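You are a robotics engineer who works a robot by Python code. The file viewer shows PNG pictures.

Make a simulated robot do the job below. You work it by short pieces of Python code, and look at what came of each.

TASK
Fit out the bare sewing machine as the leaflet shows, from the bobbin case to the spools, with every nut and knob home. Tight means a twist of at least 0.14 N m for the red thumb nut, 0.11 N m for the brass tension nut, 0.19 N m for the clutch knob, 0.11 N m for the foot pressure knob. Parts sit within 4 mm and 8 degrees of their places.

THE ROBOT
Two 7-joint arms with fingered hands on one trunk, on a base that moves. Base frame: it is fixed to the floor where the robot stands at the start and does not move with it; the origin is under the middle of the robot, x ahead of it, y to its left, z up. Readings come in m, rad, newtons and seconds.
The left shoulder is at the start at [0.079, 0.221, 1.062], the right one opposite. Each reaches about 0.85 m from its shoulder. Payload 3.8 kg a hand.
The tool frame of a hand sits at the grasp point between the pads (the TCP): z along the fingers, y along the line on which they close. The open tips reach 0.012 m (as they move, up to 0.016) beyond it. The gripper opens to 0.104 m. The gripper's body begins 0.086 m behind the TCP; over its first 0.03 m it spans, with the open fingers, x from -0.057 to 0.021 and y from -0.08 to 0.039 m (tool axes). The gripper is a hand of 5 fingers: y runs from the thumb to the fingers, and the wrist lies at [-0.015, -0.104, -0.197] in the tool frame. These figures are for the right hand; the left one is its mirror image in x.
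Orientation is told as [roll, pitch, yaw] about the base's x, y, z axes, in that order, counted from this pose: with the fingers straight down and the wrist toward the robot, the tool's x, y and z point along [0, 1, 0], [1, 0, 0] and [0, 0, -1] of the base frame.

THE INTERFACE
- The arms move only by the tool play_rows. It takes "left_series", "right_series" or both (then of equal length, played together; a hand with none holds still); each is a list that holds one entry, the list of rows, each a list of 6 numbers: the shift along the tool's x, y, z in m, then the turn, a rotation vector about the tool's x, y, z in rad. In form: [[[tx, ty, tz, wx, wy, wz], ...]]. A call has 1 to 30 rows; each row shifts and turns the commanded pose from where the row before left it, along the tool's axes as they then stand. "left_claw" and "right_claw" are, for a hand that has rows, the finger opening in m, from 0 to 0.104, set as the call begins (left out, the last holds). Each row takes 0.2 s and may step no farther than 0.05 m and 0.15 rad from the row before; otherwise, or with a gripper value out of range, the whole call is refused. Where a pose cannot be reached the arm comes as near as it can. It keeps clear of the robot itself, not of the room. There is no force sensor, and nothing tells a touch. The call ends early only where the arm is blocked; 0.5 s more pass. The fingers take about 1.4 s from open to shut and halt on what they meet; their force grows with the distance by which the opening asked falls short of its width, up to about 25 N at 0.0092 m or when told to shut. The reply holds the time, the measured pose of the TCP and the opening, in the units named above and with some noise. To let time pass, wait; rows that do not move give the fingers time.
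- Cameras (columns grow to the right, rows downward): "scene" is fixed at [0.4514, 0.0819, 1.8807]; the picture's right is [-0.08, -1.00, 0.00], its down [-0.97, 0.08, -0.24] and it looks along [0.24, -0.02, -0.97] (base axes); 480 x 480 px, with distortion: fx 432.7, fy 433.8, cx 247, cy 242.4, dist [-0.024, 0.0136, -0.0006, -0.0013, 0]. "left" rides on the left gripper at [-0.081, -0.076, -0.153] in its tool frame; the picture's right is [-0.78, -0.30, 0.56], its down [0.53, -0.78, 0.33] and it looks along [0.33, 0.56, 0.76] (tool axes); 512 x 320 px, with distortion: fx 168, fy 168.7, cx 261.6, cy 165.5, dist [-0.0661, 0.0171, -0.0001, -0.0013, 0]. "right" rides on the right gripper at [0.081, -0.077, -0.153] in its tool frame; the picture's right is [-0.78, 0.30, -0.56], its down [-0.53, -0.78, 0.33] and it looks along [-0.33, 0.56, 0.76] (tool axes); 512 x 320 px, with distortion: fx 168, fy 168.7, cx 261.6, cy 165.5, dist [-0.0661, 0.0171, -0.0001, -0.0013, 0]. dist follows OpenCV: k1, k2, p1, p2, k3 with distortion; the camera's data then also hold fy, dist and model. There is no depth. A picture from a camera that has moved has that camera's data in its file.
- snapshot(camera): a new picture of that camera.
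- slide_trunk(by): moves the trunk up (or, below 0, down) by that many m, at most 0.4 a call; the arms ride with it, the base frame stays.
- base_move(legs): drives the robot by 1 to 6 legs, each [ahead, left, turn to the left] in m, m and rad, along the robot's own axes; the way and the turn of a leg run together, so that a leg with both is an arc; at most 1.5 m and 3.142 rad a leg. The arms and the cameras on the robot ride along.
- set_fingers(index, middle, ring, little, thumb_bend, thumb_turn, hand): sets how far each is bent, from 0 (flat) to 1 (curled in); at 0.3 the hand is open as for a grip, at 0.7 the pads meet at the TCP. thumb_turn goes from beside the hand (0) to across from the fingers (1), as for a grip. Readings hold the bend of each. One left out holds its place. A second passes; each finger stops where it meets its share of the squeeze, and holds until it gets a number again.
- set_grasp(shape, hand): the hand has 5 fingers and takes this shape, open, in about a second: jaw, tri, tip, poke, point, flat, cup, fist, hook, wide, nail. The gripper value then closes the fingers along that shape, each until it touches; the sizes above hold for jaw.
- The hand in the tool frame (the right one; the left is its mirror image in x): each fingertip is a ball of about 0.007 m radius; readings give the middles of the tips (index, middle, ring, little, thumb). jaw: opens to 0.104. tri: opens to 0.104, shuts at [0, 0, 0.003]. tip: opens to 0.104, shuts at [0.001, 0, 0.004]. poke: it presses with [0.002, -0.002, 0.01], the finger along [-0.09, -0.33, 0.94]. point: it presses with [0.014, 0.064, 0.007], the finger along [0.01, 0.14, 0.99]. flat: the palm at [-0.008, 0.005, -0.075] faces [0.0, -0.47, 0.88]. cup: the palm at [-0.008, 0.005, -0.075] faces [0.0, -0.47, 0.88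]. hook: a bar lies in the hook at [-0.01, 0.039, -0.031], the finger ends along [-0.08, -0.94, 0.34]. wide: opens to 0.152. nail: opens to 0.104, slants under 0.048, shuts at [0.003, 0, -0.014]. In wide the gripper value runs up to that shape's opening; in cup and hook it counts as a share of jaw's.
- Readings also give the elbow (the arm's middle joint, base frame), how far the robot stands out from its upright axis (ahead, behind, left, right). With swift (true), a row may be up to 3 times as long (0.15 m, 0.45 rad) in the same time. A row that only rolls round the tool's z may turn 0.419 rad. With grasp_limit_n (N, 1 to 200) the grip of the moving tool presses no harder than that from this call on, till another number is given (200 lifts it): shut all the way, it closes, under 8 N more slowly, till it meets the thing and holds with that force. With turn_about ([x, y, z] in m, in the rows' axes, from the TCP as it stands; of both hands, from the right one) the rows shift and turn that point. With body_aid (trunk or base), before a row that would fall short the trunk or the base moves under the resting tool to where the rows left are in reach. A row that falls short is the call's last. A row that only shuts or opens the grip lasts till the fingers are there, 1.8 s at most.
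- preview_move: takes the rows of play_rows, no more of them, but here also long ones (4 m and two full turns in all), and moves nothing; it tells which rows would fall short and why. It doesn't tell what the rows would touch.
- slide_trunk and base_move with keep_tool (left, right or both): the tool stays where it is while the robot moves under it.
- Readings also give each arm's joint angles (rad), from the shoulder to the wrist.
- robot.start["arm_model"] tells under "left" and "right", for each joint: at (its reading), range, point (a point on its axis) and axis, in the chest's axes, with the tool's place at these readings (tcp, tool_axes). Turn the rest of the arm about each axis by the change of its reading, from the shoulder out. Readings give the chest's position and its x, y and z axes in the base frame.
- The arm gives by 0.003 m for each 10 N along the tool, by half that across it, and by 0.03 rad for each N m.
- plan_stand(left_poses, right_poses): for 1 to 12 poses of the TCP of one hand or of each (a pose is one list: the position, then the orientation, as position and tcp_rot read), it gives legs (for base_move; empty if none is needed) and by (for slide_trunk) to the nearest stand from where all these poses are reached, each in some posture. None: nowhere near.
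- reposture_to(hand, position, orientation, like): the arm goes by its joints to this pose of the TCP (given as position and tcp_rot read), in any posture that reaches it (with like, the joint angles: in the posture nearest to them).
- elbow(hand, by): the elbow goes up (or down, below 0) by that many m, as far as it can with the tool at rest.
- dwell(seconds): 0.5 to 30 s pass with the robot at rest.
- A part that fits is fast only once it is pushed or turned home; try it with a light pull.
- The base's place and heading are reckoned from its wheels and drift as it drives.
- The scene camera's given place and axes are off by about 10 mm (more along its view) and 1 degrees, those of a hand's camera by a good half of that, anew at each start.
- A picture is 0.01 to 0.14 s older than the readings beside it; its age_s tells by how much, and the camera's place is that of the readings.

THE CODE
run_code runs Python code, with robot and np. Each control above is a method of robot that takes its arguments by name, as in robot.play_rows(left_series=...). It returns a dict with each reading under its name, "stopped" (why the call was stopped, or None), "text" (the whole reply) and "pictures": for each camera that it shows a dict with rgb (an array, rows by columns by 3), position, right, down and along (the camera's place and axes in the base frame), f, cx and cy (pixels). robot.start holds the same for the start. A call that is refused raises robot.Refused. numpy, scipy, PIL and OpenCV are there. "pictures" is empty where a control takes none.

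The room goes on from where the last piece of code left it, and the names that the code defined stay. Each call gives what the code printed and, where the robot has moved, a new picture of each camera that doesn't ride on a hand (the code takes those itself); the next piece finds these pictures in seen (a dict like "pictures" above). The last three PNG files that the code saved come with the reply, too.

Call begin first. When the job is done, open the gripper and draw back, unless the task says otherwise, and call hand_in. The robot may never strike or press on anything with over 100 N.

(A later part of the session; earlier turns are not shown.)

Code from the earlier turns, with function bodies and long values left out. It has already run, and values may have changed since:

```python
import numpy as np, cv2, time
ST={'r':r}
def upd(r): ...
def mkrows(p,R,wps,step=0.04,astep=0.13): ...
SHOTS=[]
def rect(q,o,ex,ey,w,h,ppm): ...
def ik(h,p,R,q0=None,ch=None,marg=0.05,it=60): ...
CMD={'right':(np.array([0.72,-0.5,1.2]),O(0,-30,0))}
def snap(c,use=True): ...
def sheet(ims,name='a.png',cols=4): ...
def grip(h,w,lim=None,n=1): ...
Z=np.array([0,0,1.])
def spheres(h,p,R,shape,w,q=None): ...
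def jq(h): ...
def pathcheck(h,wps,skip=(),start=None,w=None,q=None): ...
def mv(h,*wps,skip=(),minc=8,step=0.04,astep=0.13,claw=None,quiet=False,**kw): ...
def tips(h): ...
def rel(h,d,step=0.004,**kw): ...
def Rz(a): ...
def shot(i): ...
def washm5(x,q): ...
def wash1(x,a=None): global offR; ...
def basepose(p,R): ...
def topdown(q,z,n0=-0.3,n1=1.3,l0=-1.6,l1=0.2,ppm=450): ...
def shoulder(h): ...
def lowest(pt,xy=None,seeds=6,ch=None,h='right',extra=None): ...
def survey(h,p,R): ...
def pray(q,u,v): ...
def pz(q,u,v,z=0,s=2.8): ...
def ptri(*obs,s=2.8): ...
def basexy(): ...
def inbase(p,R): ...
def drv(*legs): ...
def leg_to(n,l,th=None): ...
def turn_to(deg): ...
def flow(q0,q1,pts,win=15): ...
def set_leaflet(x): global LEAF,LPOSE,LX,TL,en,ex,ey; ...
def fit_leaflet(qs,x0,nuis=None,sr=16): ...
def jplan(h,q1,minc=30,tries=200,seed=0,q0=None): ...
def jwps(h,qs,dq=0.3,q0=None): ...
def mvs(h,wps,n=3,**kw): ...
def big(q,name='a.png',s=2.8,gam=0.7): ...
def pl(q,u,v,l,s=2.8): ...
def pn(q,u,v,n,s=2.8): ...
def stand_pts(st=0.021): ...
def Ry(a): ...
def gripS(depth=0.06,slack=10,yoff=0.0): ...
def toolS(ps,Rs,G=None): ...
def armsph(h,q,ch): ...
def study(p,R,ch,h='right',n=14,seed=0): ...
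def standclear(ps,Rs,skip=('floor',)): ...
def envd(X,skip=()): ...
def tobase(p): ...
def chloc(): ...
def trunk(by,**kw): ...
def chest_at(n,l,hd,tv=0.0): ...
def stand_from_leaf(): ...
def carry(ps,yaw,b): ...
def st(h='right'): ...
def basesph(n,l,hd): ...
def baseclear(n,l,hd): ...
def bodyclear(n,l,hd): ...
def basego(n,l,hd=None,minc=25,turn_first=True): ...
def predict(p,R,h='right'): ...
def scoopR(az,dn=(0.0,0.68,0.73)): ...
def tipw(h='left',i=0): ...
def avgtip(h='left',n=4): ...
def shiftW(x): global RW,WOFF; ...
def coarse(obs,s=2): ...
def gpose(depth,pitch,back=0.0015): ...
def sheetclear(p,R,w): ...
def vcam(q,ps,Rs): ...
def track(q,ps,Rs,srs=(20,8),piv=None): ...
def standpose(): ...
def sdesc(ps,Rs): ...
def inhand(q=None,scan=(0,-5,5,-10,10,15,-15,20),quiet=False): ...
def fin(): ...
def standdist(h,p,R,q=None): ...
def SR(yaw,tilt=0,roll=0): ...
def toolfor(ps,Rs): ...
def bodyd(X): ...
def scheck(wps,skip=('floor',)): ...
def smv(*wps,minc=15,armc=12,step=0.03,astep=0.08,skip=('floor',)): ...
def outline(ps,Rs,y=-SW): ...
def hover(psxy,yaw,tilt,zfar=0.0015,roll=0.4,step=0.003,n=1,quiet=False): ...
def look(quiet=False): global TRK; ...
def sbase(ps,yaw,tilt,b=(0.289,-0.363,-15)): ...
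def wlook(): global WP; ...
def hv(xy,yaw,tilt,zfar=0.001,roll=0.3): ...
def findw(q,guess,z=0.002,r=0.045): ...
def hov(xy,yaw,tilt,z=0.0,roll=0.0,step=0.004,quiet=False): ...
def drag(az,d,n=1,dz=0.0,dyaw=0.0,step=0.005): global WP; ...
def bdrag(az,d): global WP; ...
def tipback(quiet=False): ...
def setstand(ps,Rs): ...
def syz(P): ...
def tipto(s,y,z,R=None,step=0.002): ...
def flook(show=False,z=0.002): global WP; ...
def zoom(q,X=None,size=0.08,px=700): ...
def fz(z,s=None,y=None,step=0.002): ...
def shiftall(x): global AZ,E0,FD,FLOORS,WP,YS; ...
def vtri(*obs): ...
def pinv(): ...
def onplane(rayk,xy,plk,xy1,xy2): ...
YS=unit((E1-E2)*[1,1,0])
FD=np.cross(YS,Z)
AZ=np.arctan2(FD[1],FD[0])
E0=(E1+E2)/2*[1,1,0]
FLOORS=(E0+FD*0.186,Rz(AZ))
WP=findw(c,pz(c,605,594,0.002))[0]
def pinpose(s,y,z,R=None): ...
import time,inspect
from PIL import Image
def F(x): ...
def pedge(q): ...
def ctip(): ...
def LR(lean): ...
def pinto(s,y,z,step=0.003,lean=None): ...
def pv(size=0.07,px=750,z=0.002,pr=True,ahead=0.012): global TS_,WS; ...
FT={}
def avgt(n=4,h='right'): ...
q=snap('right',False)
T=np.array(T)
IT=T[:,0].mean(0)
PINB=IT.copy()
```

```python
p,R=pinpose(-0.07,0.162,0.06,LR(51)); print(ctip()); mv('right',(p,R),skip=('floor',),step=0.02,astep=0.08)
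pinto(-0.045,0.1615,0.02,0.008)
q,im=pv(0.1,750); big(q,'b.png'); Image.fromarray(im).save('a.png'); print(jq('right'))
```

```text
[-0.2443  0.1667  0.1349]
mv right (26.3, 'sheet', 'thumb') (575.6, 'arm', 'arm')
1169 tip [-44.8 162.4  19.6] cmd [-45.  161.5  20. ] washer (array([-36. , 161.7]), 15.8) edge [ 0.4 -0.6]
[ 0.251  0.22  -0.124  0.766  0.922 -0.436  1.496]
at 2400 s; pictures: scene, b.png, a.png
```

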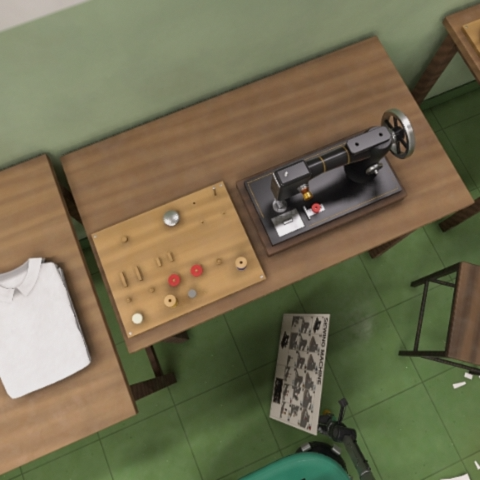

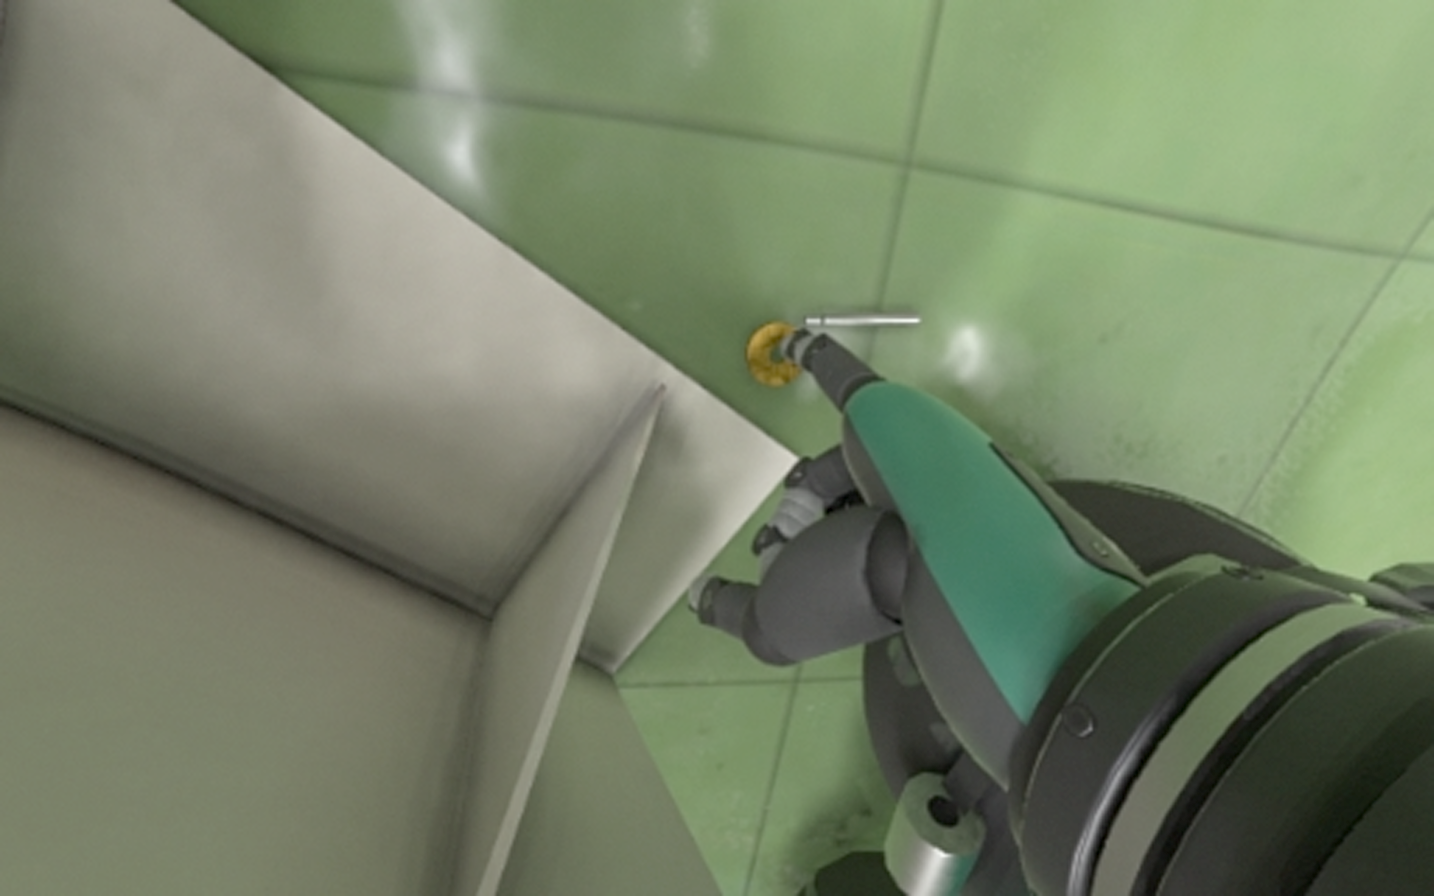

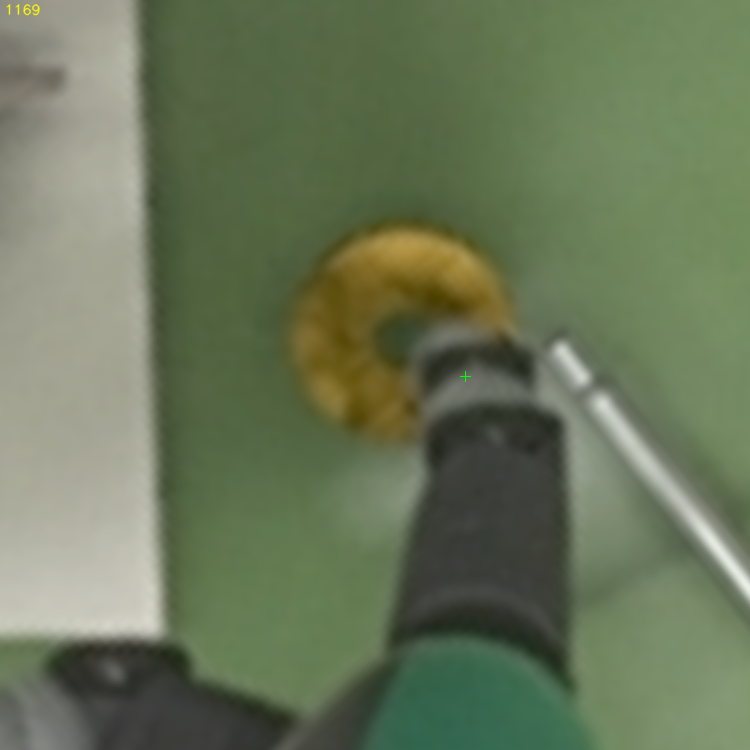

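```python
def findw(q,guess,z=0.002,r=0.045):
    ppm=2000; im=rect(q,np.array([guess[0]+r,guess[1]+r,z]),np.array([0,-1.,0]),np.array([-1.,0,0]),2*r,2*r,ppm).astype(float)+3
    rg=im[...,0]/im[...,1]; bg=im[...,2]/im[...,1]
    gold=np.clip((rg-0.95)/0.1,0,1)*np.clip((0.62-bg)/0.12,0,1); green=np.clip((0.93-rg)/0.08,0,1)
    sc=(gold-green).astype(np.float32); n=45; yy,xx=np.mgrid[-n:n+1,-n:n+1]; d=np.hypot(xx,yy)/ppm
    K=((d<0.0165)&(d>0.011)).astype(np.float32)-((d>=0.0165)&(d<0.0205)).astype(np.float32)
    M=cv2.filter2D(sc,-1,K,borderType=cv2.BORDER_REPLICATE); v,u=np.unravel_index(M.argmax(),M.shape)
    if M.max()<500: return None
    return np.array([guess[0]+r-v/ppm,guess[1]+r-u/ppm,z]),M.max()/1e6
q,im=pv(); ims=[]; s=-0.029
pinto(s,0.1615,0.012,0.004); q,im=pv(0.08,500); ims.append(im); w0=WS[0]
for z in (0.0105,0.0097,0.009,0.0083):
    pinto(s,0.1615,z,0.001); pinto(s+0.004,0.1615,z,0.002); q,im=pv(0.08,500); ims.append(im); print('   ',tips('right')[0]*1e3)
    if WS[0]-w0>0.0015: break
    pinto(s+0.004,0.1615,0.012,0.002); pinto(s,0.1615,0.012,0.004)
sheet(ims,'a.png',3)
```

```text
1170 tip [-44.8 162.4  19.6] cmd [-45.  161.5  20. ] washer (array([-36.3, 161.9]), np.float32(2.5)) edge [ 0.4 -0.6]
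1171 tip [-29.2 166.   11.9] cmd [-29.  161.5  12. ] washer (array([-36.8, 164.4]), np.float32(2.2)) edge [-0.1 -4.4]
1172 tip [-24.9 167.5   9.1] cmd [-25.  161.5  10.5] washer (array([-36.8, 165.2]), np.float32(2.2)) edge [ 0.9 -3.9]
    [ 10.9  96.4 -24.2]
1173 tip [-26.7 167.4   9.8] cmd [-25.  161.5   9.7] washer (array([-33.7, 166.4]), np.float32(2.3)) edge [ 0.9 -6.1]
    [ 12.1  95.6 -24. ]
at 2406 s; pictures: scene, a.png
```

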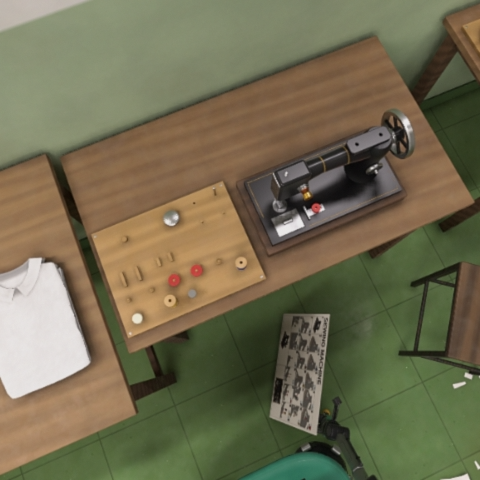

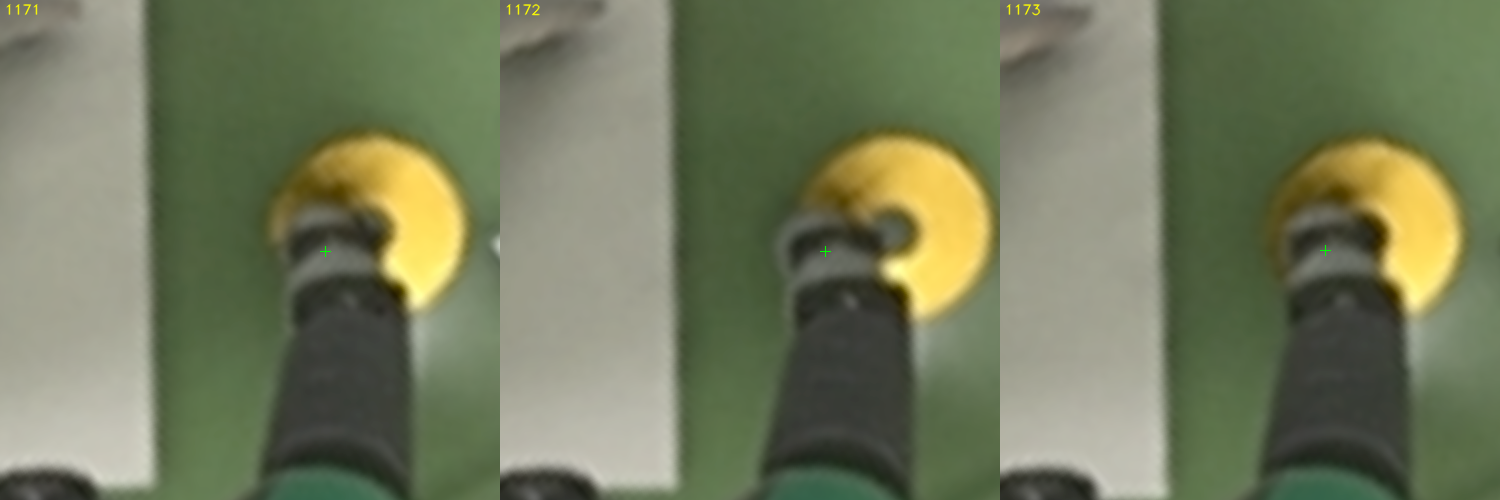

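```python
_pedge=pedge
def pedge(q): e=_pedge(q); e[1]=-0.001; return e
ims=[]
for s in (-0.019,-0.013,-0.009):
    pinto(s,0.1615,0.0096,0.002); q,im=pv(0.08,500); ims.append(im)
pinto(-0.009,0.1615,0.014,0.002); pinto(-0.044,0.162,0.014,0.006); q,im=pv(0.08,500); ims.append(im)
sheet(ims,'a.png',2)
```

```text
1174 tip [-22.3 161.9  10.3] cmd [-19.  161.5   9.6] washer (array([-31.4, 160.8]), np.float32(2.2)) edge [ 0.6 -1. ]
1175 tip [-12.4 162.7   9.3] cmd [-13.  161.5   9.6] washer (array([-29.7, 162.1]), np.float32(2.3)) edge [-0.1 -1. ]
1176 tip [ -8.9 162.5   8.5] cmd [ -9.  161.5   9.6] washer (array([-30.7, 161.7]), np.float32(2.5)) edge [ 1.1 -1. ]
1177 tip [-42.9 163.   13.7] cmd [-44. 162.  14.] washer (array([-29.8, 161.4]), np.float32(2.7)) edge [-0.1 -1. ]
at 2412 s; pictures: scene, a.png
```

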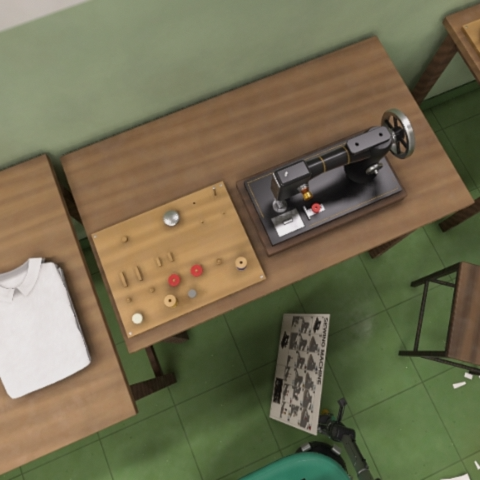

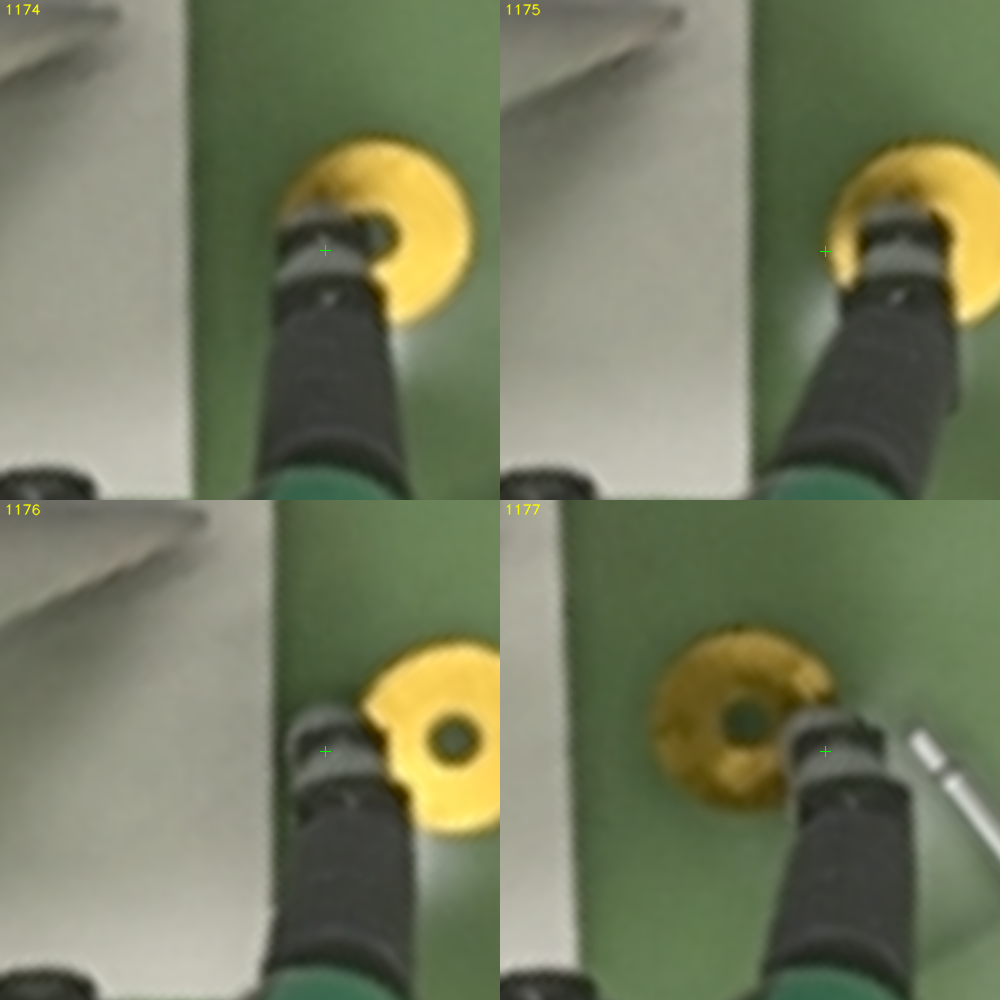

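```python
ims=[]
pinto(-0.0535,0.1615,0.013,0.004); pinto(-0.0535,0.1615,0.0080,0.002); q,im=pv(0.08,500); ims.append(im)
for s in (-0.049,-0.045,-0.041):
    pinto(s,0.1615,0.0080,0.002); q,im=pv(0.08,500); ims.append(im); print('  ',tips('right')[0]*1e3)
sheet(ims,'a.png',2)
```

```text
1178 tip [-53.5 162.9   7.3] cmd [-53.5 161.5   8. ] washer (array([-29.7, 162.1]), np.float32(3.1)) edge [-0.1 -1. ]
1179 tip [-48.5 162.7   5.9] cmd [-49.  161.5   8. ] washer (array([-29.7, 161.9]), np.float32(3.2)) edge [ 0.6 -1. ]
   [ 11.7 100.  -29.1]
1180 tip [-43.1 162.2   5.9] cmd [-45.  161.5   8. ] washer (array([-19.3, 161.5]), np.float32(2.8)) edge [ 0.6 -1. ]
   [ 11.   94.5 -22.2]
1181 tip [-40.9 162.7   7.2] cmd [-41.  161.5   8. ] washer (array([-19.9, 162.8]), np.float32(2.9)) edge [ 0.4 -1. ]
   [ 12.5  99.5 -28.2]
at 2418 s; pictures: scene, a.png
```

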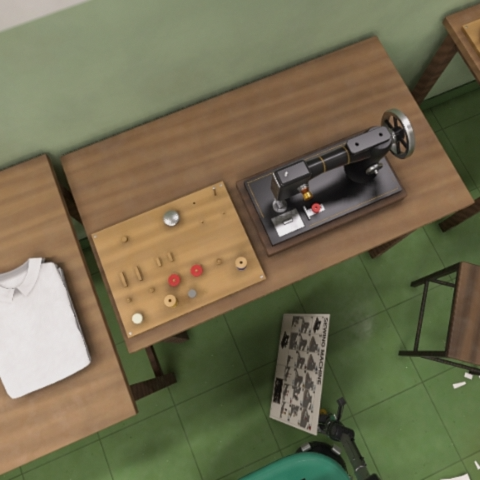

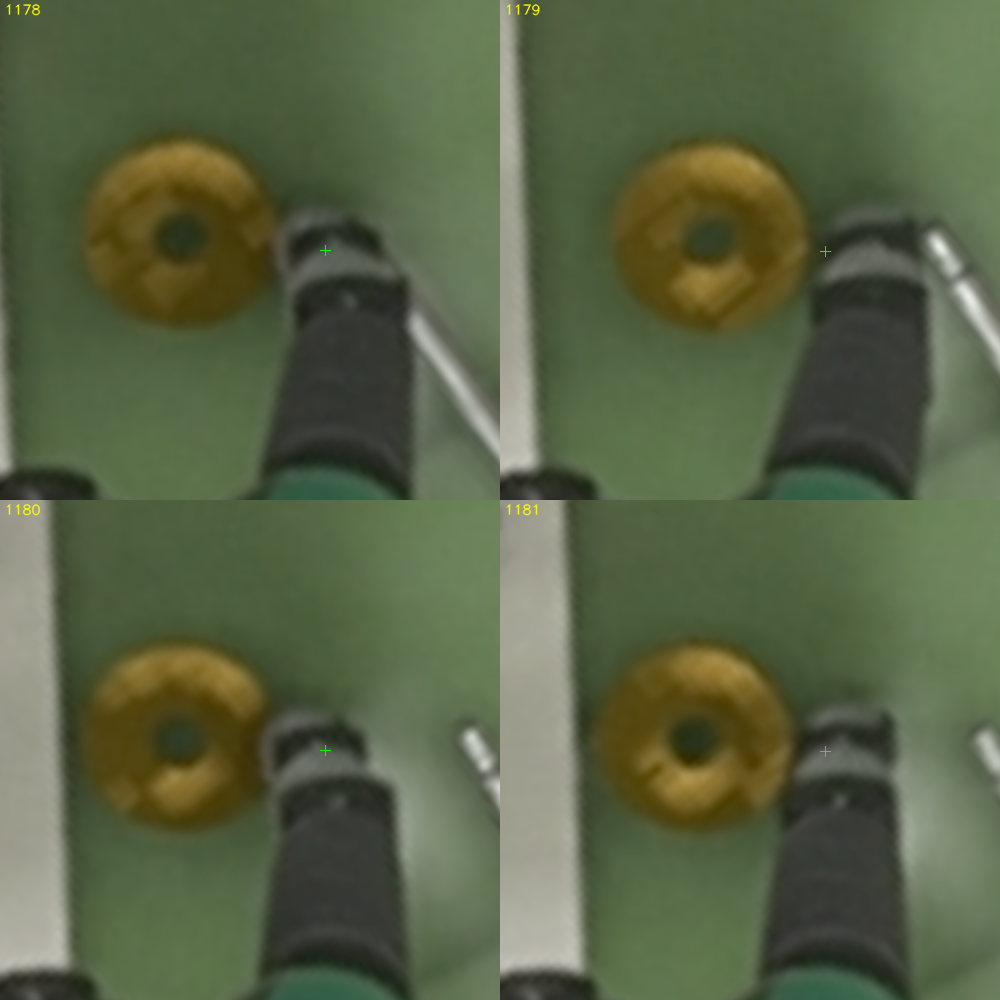

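```python
ims=[]
def dfl(): d=CMD['right'][1]@(tips('right')[0]-IT); return np.array([d@FD,d@YS,d[2]])
def stp(s,z,y=0.1615,step=0.002,lean=None,size=0.08):
    pinto(s,y,z,step,lean); q,im=pv(size,500); ims.append(im); print('   defl',(dfl()*1e3).round(1)); return q
stp(-0.041,0.0088); stp(-0.037,0.0088); stp(-0.034,0.0088); stp(-0.0335,0.016,step=0.004)
sheet(ims,'a.png',2)
```

```text
1182 tip [-40.5 162.5   8.2] cmd [-41.  161.5   8.8] washer (array([-19.6, 162.1]), np.float32(2.9)) edge [-0.1 -1. ]
   defl [-1.5 -1.2  1.3]
1183 tip [-36.8 162.6   7.9] cmd [-37.  161.5   8.8] washer (array([-17.2, 161.2]), np.float32(2.6)) edge [-0.1 -1. ]
   defl [-0.1  0.4  0.8]
1184 tip [-33.4 163.    6.9] cmd [-34.  161.5   8.8] washer (array([-15. , 161.1]), np.float32(2.5)) edge [ 0.1 -1. ]
   defl [-2.9 -0.5  0.8]
1185 tip [-32.4 162.5  14.4] cmd [-33.5 161.5  16. ] washer (array([-14.8, 161.3]), np.float32(2.4)) edge [ 0.4 -1. ]
   defl [-2.9 -0.5  0.8]
at 2421 s; pictures: scene, a.png
```

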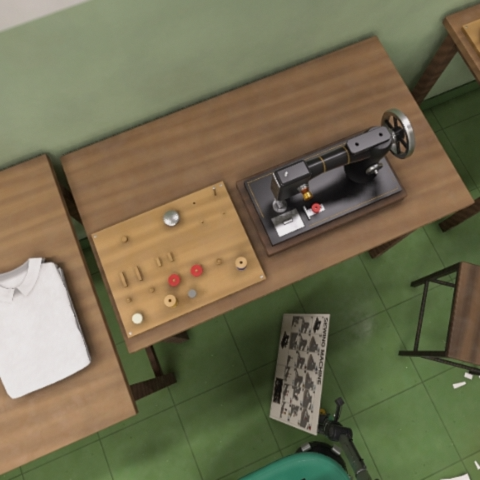

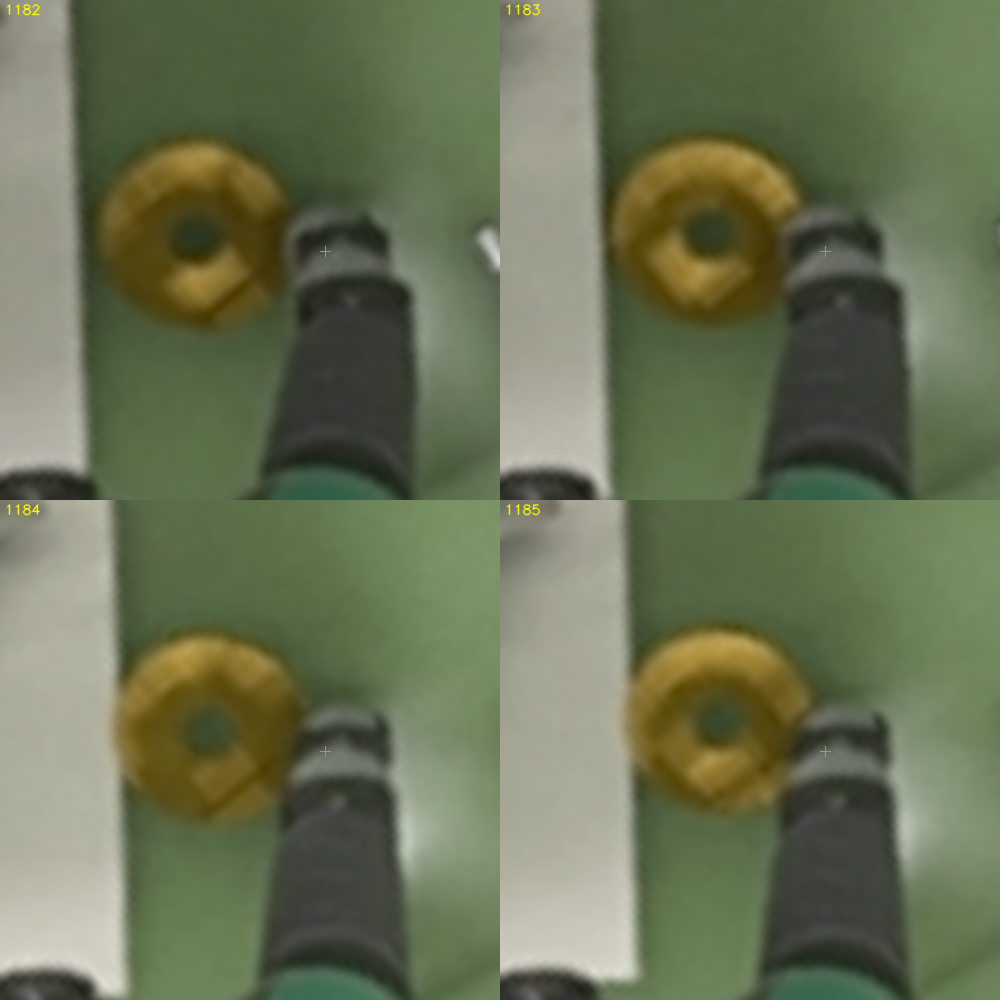

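```python
ims=[]
def arc(th,s0=-0.034,z0=0.0088,L=0.0325): t=np.radians(th); return s0+L*(1-np.cos(t)),z0+L*np.sin(t)
for th,ov,lean in ((22,0.001,52),(32,0.001,53)):
    s,z=arc(th); stp(s+ov,z,step=0.003,lean=lean)
sheet(ims,'a.png',2)
```

```text
1186 tip [-29.8 163.1  20.2] cmd [-30.6 161.5  21. ] washer (array([-14.5, 161.3]), np.float32(2.3)) edge [ 0.1 -1. ]
   defl [-2.9 -0.5  0.7]
1187 tip [-28.  162.8  25.2] cmd [-28.1 161.5  26. ] washer (array([-14.8, 161.7]), np.float32(2.2)) edge [ 0.1 -1. ]
   defl [-2.9 -0.5  0.7]
at 2423 s; pictures: scene, a.png
```

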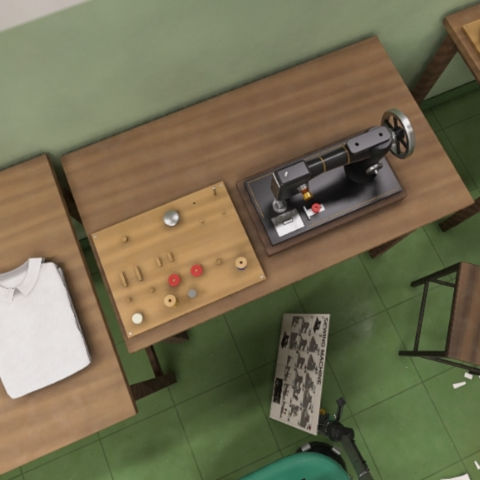

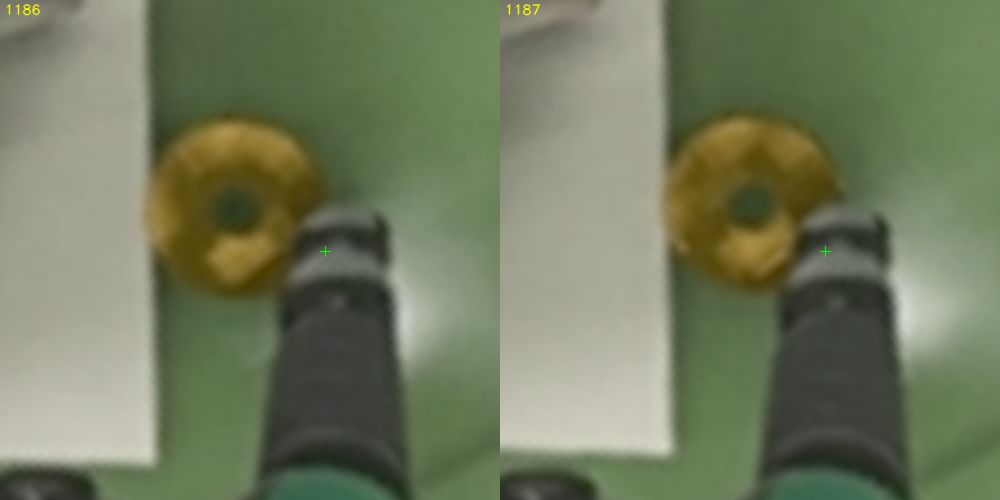

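```python
ims=[]
pinto(-0.046,0.1615,0.02,0.005,lean=52); pinto(-0.046,0.1615,0.0086,0.003)
for s in (-0.040,-0.034,-0.031,-0.028,-0.025):
    stp(s,0.0086)
    if abs(pedge(shot(ims and len(SHOTS)-1 if False else snap('right',False)['id']))[0])>0.002: break
sheet(ims,'a.png',3)
```

```text
1188 tip [-38.8 164.4   7.2] cmd [-40.  161.5   8.6] washer (array([-15.2, 162.9]), np.float32(2.8)) edge [ 0.4 -1. ]
   defl [-9.7 -1.3 -0. ]
1190 tip [-32.3 163.1   6. ] cmd [-34.  161.5   8.6] washer (array([-15.1, 161.6]), np.float32(2.6)) edge [ 1.1 -1. ]
   defl [-5.7 -0.5  0.3]
1192 tip [-30.4 163.8   5.5] cmd [-31.  161.5   8.6] washer (array([-14.6, 161.6]), np.float32(2.5)) edge [ 0.6 -1. ]
   defl [-7.1 -1.5 -0.6]
1194 tip [-29.7 163.1   7.7] cmd [-28.  161.5   8.6] washer (array([-15.3, 161.7]), np.float32(2.4)) edge [ 2.4 -1. ]
   defl [-5.4  0.1  0.5]
at 2429 s; pictures: scene, a.png
```

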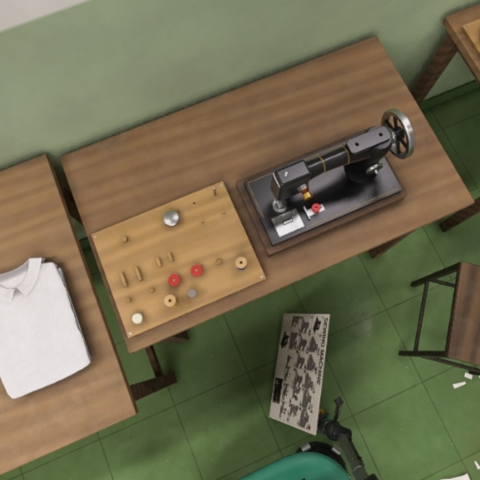

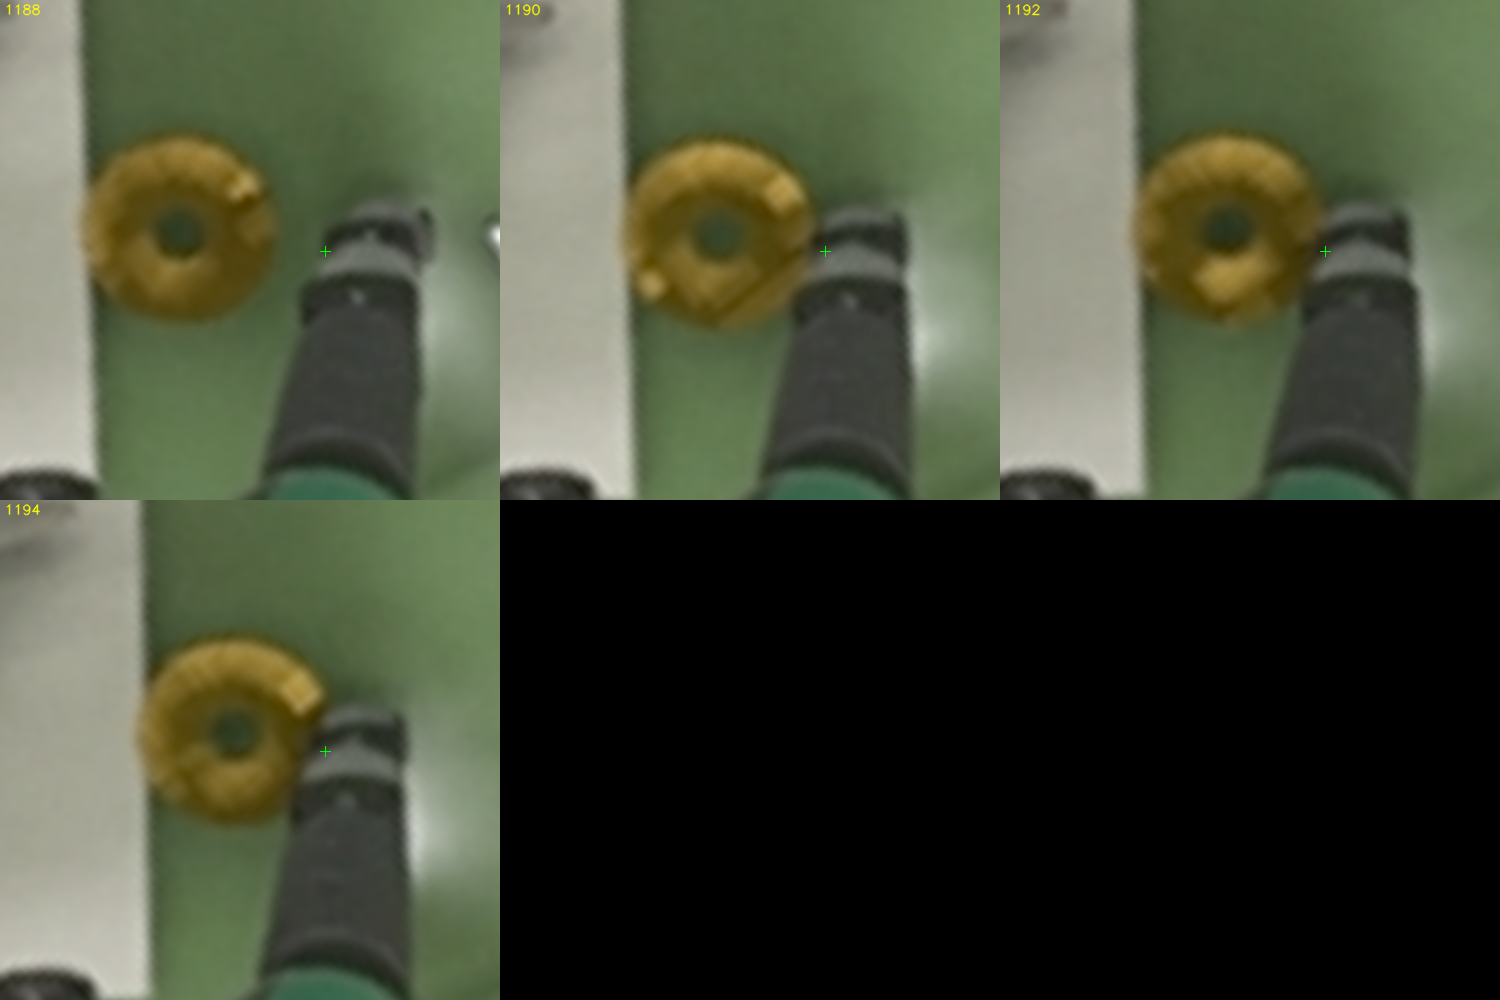

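```python
ims=[]
stp(-0.027,0.012,step=0.002); stp(-0.026,0.017,step=0.003); stp(-0.0245,0.022,step=0.003)
sheet(ims,'a.png',3)
```

```text
1196 tip [-31.2 162.5   9. ] cmd [-27.  161.5  12. ] washer (array([-15.2, 161.7]), np.float32(2.2)) edge [ 5.9 -1. ]
   defl [4.7 1.1 0.5]
1197 tip [-29.7 162.3  15.3] cmd [-26.  161.5  17. ] washer (array([-15.2, 162.5]), np.float32(2.2)) edge [ 5.4 -1. ]
   defl [-1.6 -0.7  0.5]
1198 tip [-27.9 163.4  18.9] cmd [-24.5 161.5  22. ] washer (array([-14.9, 163.1]), np.float32(2.2)) edge [ 5.9 -1. ]
   defl [-0.2 -0.6 -0.3]
at 2432 s; pictures: scene, a.png
```

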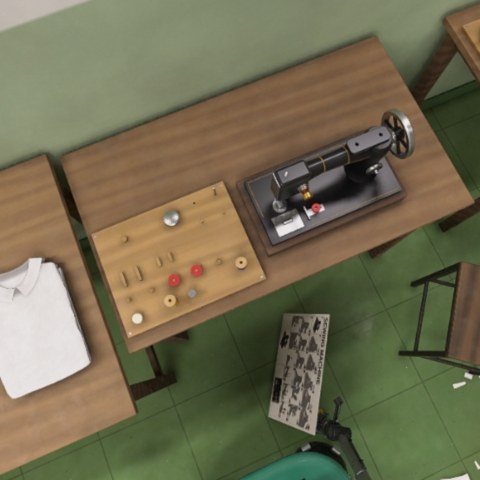

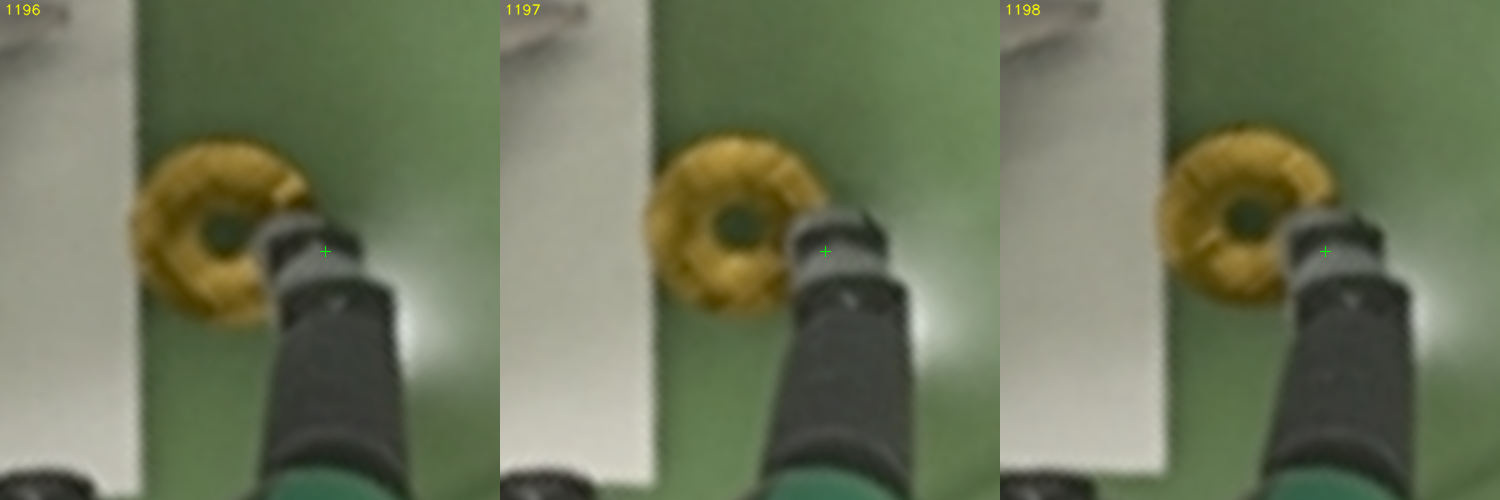

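```python
pinto(-0.06,0.1615,0.04,0.01,lean=52)
q=snap('right',False)
def edgeat(q,y,s0=0.0,half=0.014):
    im=rect(q,E0+FD*(s0-half)+YS*(y-0.006)+Z*0.003,FD,YS,2*half,0.012,4000).astype(float); f=(im[...,0]-im[...,1]+im[...,2]*0.7).mean(0); g=np.convolve(f,np.r_[np.ones(5),-np.ones(5)],'same'); g[:8]=g[-8:]=0; return s0-half+(g.argmax()-0.5)/4000
ys=np.array([-0.15,-0.1,-0.05,0,0.05,0.1,0.19]); es=np.array([edgeat(q,y) for y in ys]); print(es*1e3,np.polyfit(ys,es,1))
def LRa(lean,daz): return scoopR(AZ+np.radians(daz),(0,np.sin(np.radians(lean)),np.cos(np.radians(lean))))
for sg in (1,-1):
    q_=jq('right')
    for daz in range(0,181,30):
        p,R=pinpose(-0.09,0.16,0.05,LRa(50,sg*daz)); q_,e=ik('right',p,R,q_,marg=0.0); X,a,N=spheres('right',p,R,'tip',0.02,q_); D=envd(X,('floor',))
        print(sg*daz,round(e,4),q_.round(2),sorted((round(float((d-a).min())*1e3),k_,N[(d-a).argmin()]) for k_,d in D.items())[:2])
```

```text
[-14.125   2.625   3.375   3.875   4.375   4.875   5.875] [0.0414 0.0013]
0 0.0 [ 0.08  0.32 -0.1   1.02  0.91 -0.51  1.59] [(50, 'gus1', 'thumb'), (74, 'sheet', 'wrist')]
30 0.0 [ 0.1   0.44 -0.27  0.99  1.02 -0.55  1.17] [(56, 'sheet', 'cam'), (88, 'plate', 'index')]
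60 0.0 [ 0.15  0.53 -0.42  0.96  1.03 -0.59  0.78] [(33, 'sheet', 'cam'), (77, 'gus1', 'cam')]
90 0.0 [ 0.22  0.59 -0.57  0.93  0.98 -0.62  0.43] [(27, 'sheet', 'cam'), (82, 'gus1', 'cam')]
120 0.0 [ 0.3   0.64 -0.71  0.91  0.87 -0.63  0.11] [(41, 'sheet', 'cam'), (112, 'gus1', 'cam')]
150 0.0 [ 0.38  0.67 -0.86  0.9   0.73 -0.61 -0.17] [(72, 'sheet', 'cam'), (119, 'gus1', 'palm')]
180 0.0001 [ 0.45  0.69 -1.    0.92  0.56 -0.58 -0.42] [(84, 'sheet', 'wrist'), (113, 'gus1', 'palm')]
0 0.0 [ 0.08  0.32 -0.1   1.02  0.91 -0.51  1.59] [(50, 'gus1', 'thumb'), (74, 'sheet', 'wrist')]
-30 0.0 [ 0.09  0.19  0.09  1.03  0.72 -0.48  2.06] [(28, 'gus1', 'thumb'), (62, 'sheet', 'wrist')]
-60 0.0 [ 0.15  0.03  0.34  1.02  0.46 -0.48  2.51] [(53, 'gus1', 'little'), (56, 'sheet', 'wrist')]
-90 0.0 [ 0.26 -0.11  0.64  1.    0.19 -0.49  2.92] [(57, 'gus1', 'little'), (57, 'sheet', 'wrist')]
-120 0.0 [ 0.58 -0.28  1.32  0.97 -0.12 -0.49  3.  ] [(63, 'sheet', 'wrist'), (67, 'gus1', 'palm')]
-150 0.0 [ 0.98 -0.19  2.12  0.94 -0.44 -0.39  3.  ] [(72, 'sheet', 'wrist'), (87, 'gus1', 'palm')]
-180 0.0186 [ 1.14 -0.03  2.57  1.   -0.43 -0.31  3.  ] [(84, 'sheet', 'wrist'), (113, 'gus1', 'palm')]
at 2433 s; pictures: scene
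```

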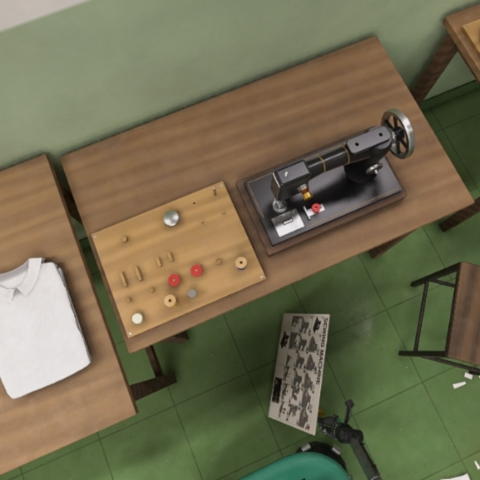

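```python
cf=np.polyfit(ys[1:],es[1:],1); print(cf)
def moveplate(ds,slope):
    global E0,FD,YS,AZ,FLOORS
    Rr=Rz(-np.arctan(slope)); E1=E0+FD*ds; FLOORS=(E1+Rr@(FLOORS[0]-E0),Rr@FLOORS[1]); E0=E1; FD=Rr@FD; YS=Rr@YS; AZ-=np.arctan(slope); setstand(*FLOORS)
print(FLOORS); moveplate(cf[1],cf[0]); print([round(edgeat(q,y)*1e3,1) for y in ys[1:]])
WP=findw(q,WP)[0]; print(syz(WP))
wps=[pinpose(-0.09,0.15,0.07,LRa(50,d)) for d in range(0,181,30)]+[pinpose(-0.05,0.162,0.03,LRa(50,180)),pinpose(-0.045,0.162,0.008,LRa(50,180))]
print(pathcheck('right',wps,('floor',)))
q_=jq('right')
for p,R in wps:
    q_,e=ik('right',p,R,q_,marg=0.0); X,a,N=spheres('right',p,R,'tip',0.02,q_); d=[bodyd(X[i:i+1])-a[i] for i in range(len(X))]; i=np.argmin(d); print(q_.round(2),round(d[i]*1e3),N[i],X[i].round(3))
rows=mkrows(*CMD['right'],wps,0.05,0.2); print(len(rows)); print(robot.preview_move(right_series=[rows])['text'][:900])
```

```text
[0.0109 0.0038]
(array([ 0.3505, -0.1632,  0.    ]), array([[ 0.5442, -0.839 ,  0.    ],
       [ 0.839 ,  0.5442,  0.    ],
       [ 0.    ,  0.    ,  1.    ]]))
[np.float64(-0.1), np.float64(-0.1), np.float64(0.1), np.float64(0.1), np.float64(0.1), np.float64(0.1)]
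[-0.0147  0.1612  0.002 ]
((28.0, 'sheet', 'wrist'), (577.8, 'arm', 'arm'), 0.0001)
[ 0.02  0.34 -0.08  1.15  0.82 -0.56  1.72] 19 little [ 0.056 -0.239  0.154]
[ 0.05  0.49 -0.27  1.13  0.95 -0.59  1.3 ] 14 thumb [ 0.071 -0.214  0.14 ]
[ 0.1   0.6  -0.43  1.1   0.99 -0.63  0.91] -8 thumb [ 0.024 -0.229  0.14 ]
[ 0.18  0.67 -0.58  1.07  0.95 -0.66  0.54] 14 thumb [-0.008 -0.266  0.14 ]
[ 0.27  0.72 -0.72  1.05  0.85 -0.68  0.21] 10 cam [ 0.073 -0.232  0.299]
[ 0.36  0.75 -0.86  1.05  0.72 -0.67 -0.09] 4 cam [ 0.035 -0.244  0.299]
[ 0.44  0.77 -1.    1.06  0.56 -0.64 -0.37] 9 cam [ 0.009 -0.273  0.299]
[ 0.53  0.55 -1.03  0.77  0.53 -0.59 -0.41] -23 cam [ 0.021 -0.234  0.259]
[ 0.62  0.38 -1.03  0.44  0.63 -0.47 -0.57] -25 cam [ 0.024 -0.229  0.237]
22
every row is in reach
right fingertips at the last pose, as now bent (base frame): [[0.168, -0.23, 0.006], [0.168, -0.3, 0.092], [0.182, -0.303, 0.097], [0.194, -0.293, 0.107], [0.151, -0.323, 0.076]]
at 2433 s; pictures: scene
```

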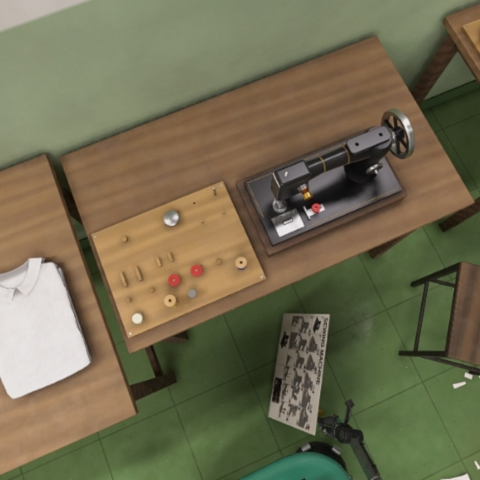

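```python
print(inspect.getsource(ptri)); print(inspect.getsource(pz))
print(ptri((1166,940,822),(1167,795,828)))
print(ptri((1166,940,822),(1167,795,828),(1169,930,850)))
for i,pts in ((1167,[(790,700),(690,750),(648,860),(900,715)]),(1166,[(880,680),(770,740),(725,850)])):
    for z in (0.06,0.1,0.14): print(i,z,[pz(i,u,v,z)[:2].round(3).tolist() for u,v in pts])
q=snap('right',False); big(q,'b.png')
```

```text
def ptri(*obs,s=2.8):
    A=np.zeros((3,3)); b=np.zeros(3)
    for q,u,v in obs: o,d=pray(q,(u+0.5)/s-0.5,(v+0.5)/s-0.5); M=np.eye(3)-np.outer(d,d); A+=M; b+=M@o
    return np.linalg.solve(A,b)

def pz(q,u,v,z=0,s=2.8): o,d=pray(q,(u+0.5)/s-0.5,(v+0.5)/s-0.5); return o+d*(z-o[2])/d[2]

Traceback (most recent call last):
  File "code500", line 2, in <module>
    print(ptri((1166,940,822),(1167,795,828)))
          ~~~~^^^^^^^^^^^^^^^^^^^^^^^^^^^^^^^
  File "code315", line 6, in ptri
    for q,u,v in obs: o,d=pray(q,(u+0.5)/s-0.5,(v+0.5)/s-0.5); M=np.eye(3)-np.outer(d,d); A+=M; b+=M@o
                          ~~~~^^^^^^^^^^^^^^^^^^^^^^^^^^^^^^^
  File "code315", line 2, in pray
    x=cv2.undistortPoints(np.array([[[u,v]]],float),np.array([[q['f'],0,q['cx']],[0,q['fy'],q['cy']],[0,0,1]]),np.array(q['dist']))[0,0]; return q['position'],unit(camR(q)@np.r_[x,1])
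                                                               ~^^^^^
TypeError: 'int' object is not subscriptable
at 2433 s; pictures: none, as the robot has not moved
```

```python
S_=shot
print(ptri((S_(1166),940,822),(S_(1167),795,828)))
print(ptri((S_(1166),940,822),(S_(1167),795,828),(S_(1169),930,850)))
for i,pts in ((1167,[(790,700),(690,750),(648,860),(900,715)]),(1166,[(880,680),(770,740),(725,850)])):
    for z in (0.06,0.1,0.14): print(i,z,[pz(S_(i),u,v,z)[:2].round(3).tolist() for u,v in pts])
q=snap('right',False); big(q,'b.png')
```

```text
[-0.0106 -0.2154  0.1464]
[ 0.0946 -0.3042  0.2389]
1167 0.06 [[-0.061, -0.222], [0.009, -0.208], [0.037, -0.149], [-0.157, -0.186]]
1167 0.1 [[-0.037, -0.246], [0.022, -0.234], [0.046, -0.184], [-0.118, -0.216]]
1167 0.14 [[-0.013, -0.27], [0.036, -0.26], [0.055, -0.219], [-0.08, -0.245]]
1166 0.06 [[-0.06, -0.222], [0.01, -0.208], [0.036, -0.16]]
1166 0.1 [[-0.024, -0.246], [0.032, -0.235], [0.053, -0.197]]
1166 0.14 [[0.011, -0.271], [0.054, -0.262], [0.069, -0.234]]
at 2433 s; pictures: b.png
```

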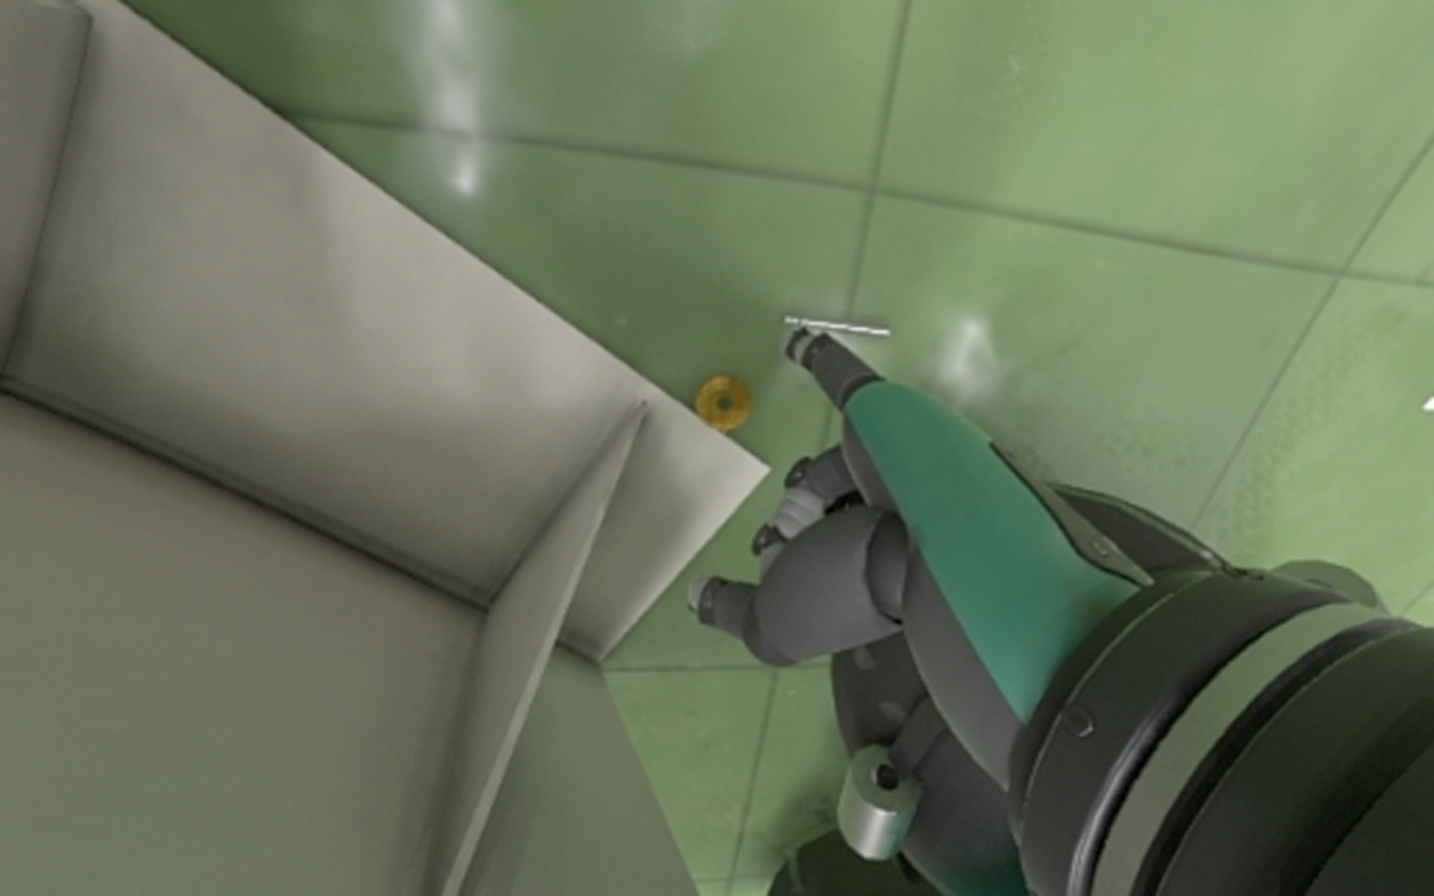

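```python
wps=[pinpose(-0.10,0.12,0.11,LRa(50,d)) for d in range(0,181,30)]+[pinpose(-0.06,0.162,0.05,LRa(50,180))]
mv('right',*wps,skip=('floor',),step=0.03,astep=0.12)
DAZ=180
def LR(lean): return LRa(lean,DAZ)
q,im=pv(0.1,750); big(q,'b.png'); Image.fromarray(im).save('a.png'); print(jq('right'),tips('right')[0]*1e3)
```

```text
mv right (25.9, 'gus1', 'thumb') (578.8, 'arm', 'arm')
1201 tip [-56.8 164.7  48.6] cmd [-60. 162.  50.] washer (array([-15.9, 163.1]), np.float32(2.5)) edge [-1.1 -1. ]
[ 0.428  0.607 -0.876  0.939  0.454 -0.675 -0.426] [ 12.3  96.6 -24.2]
at 2441 s; pictures: scene, b.png, a.png
```

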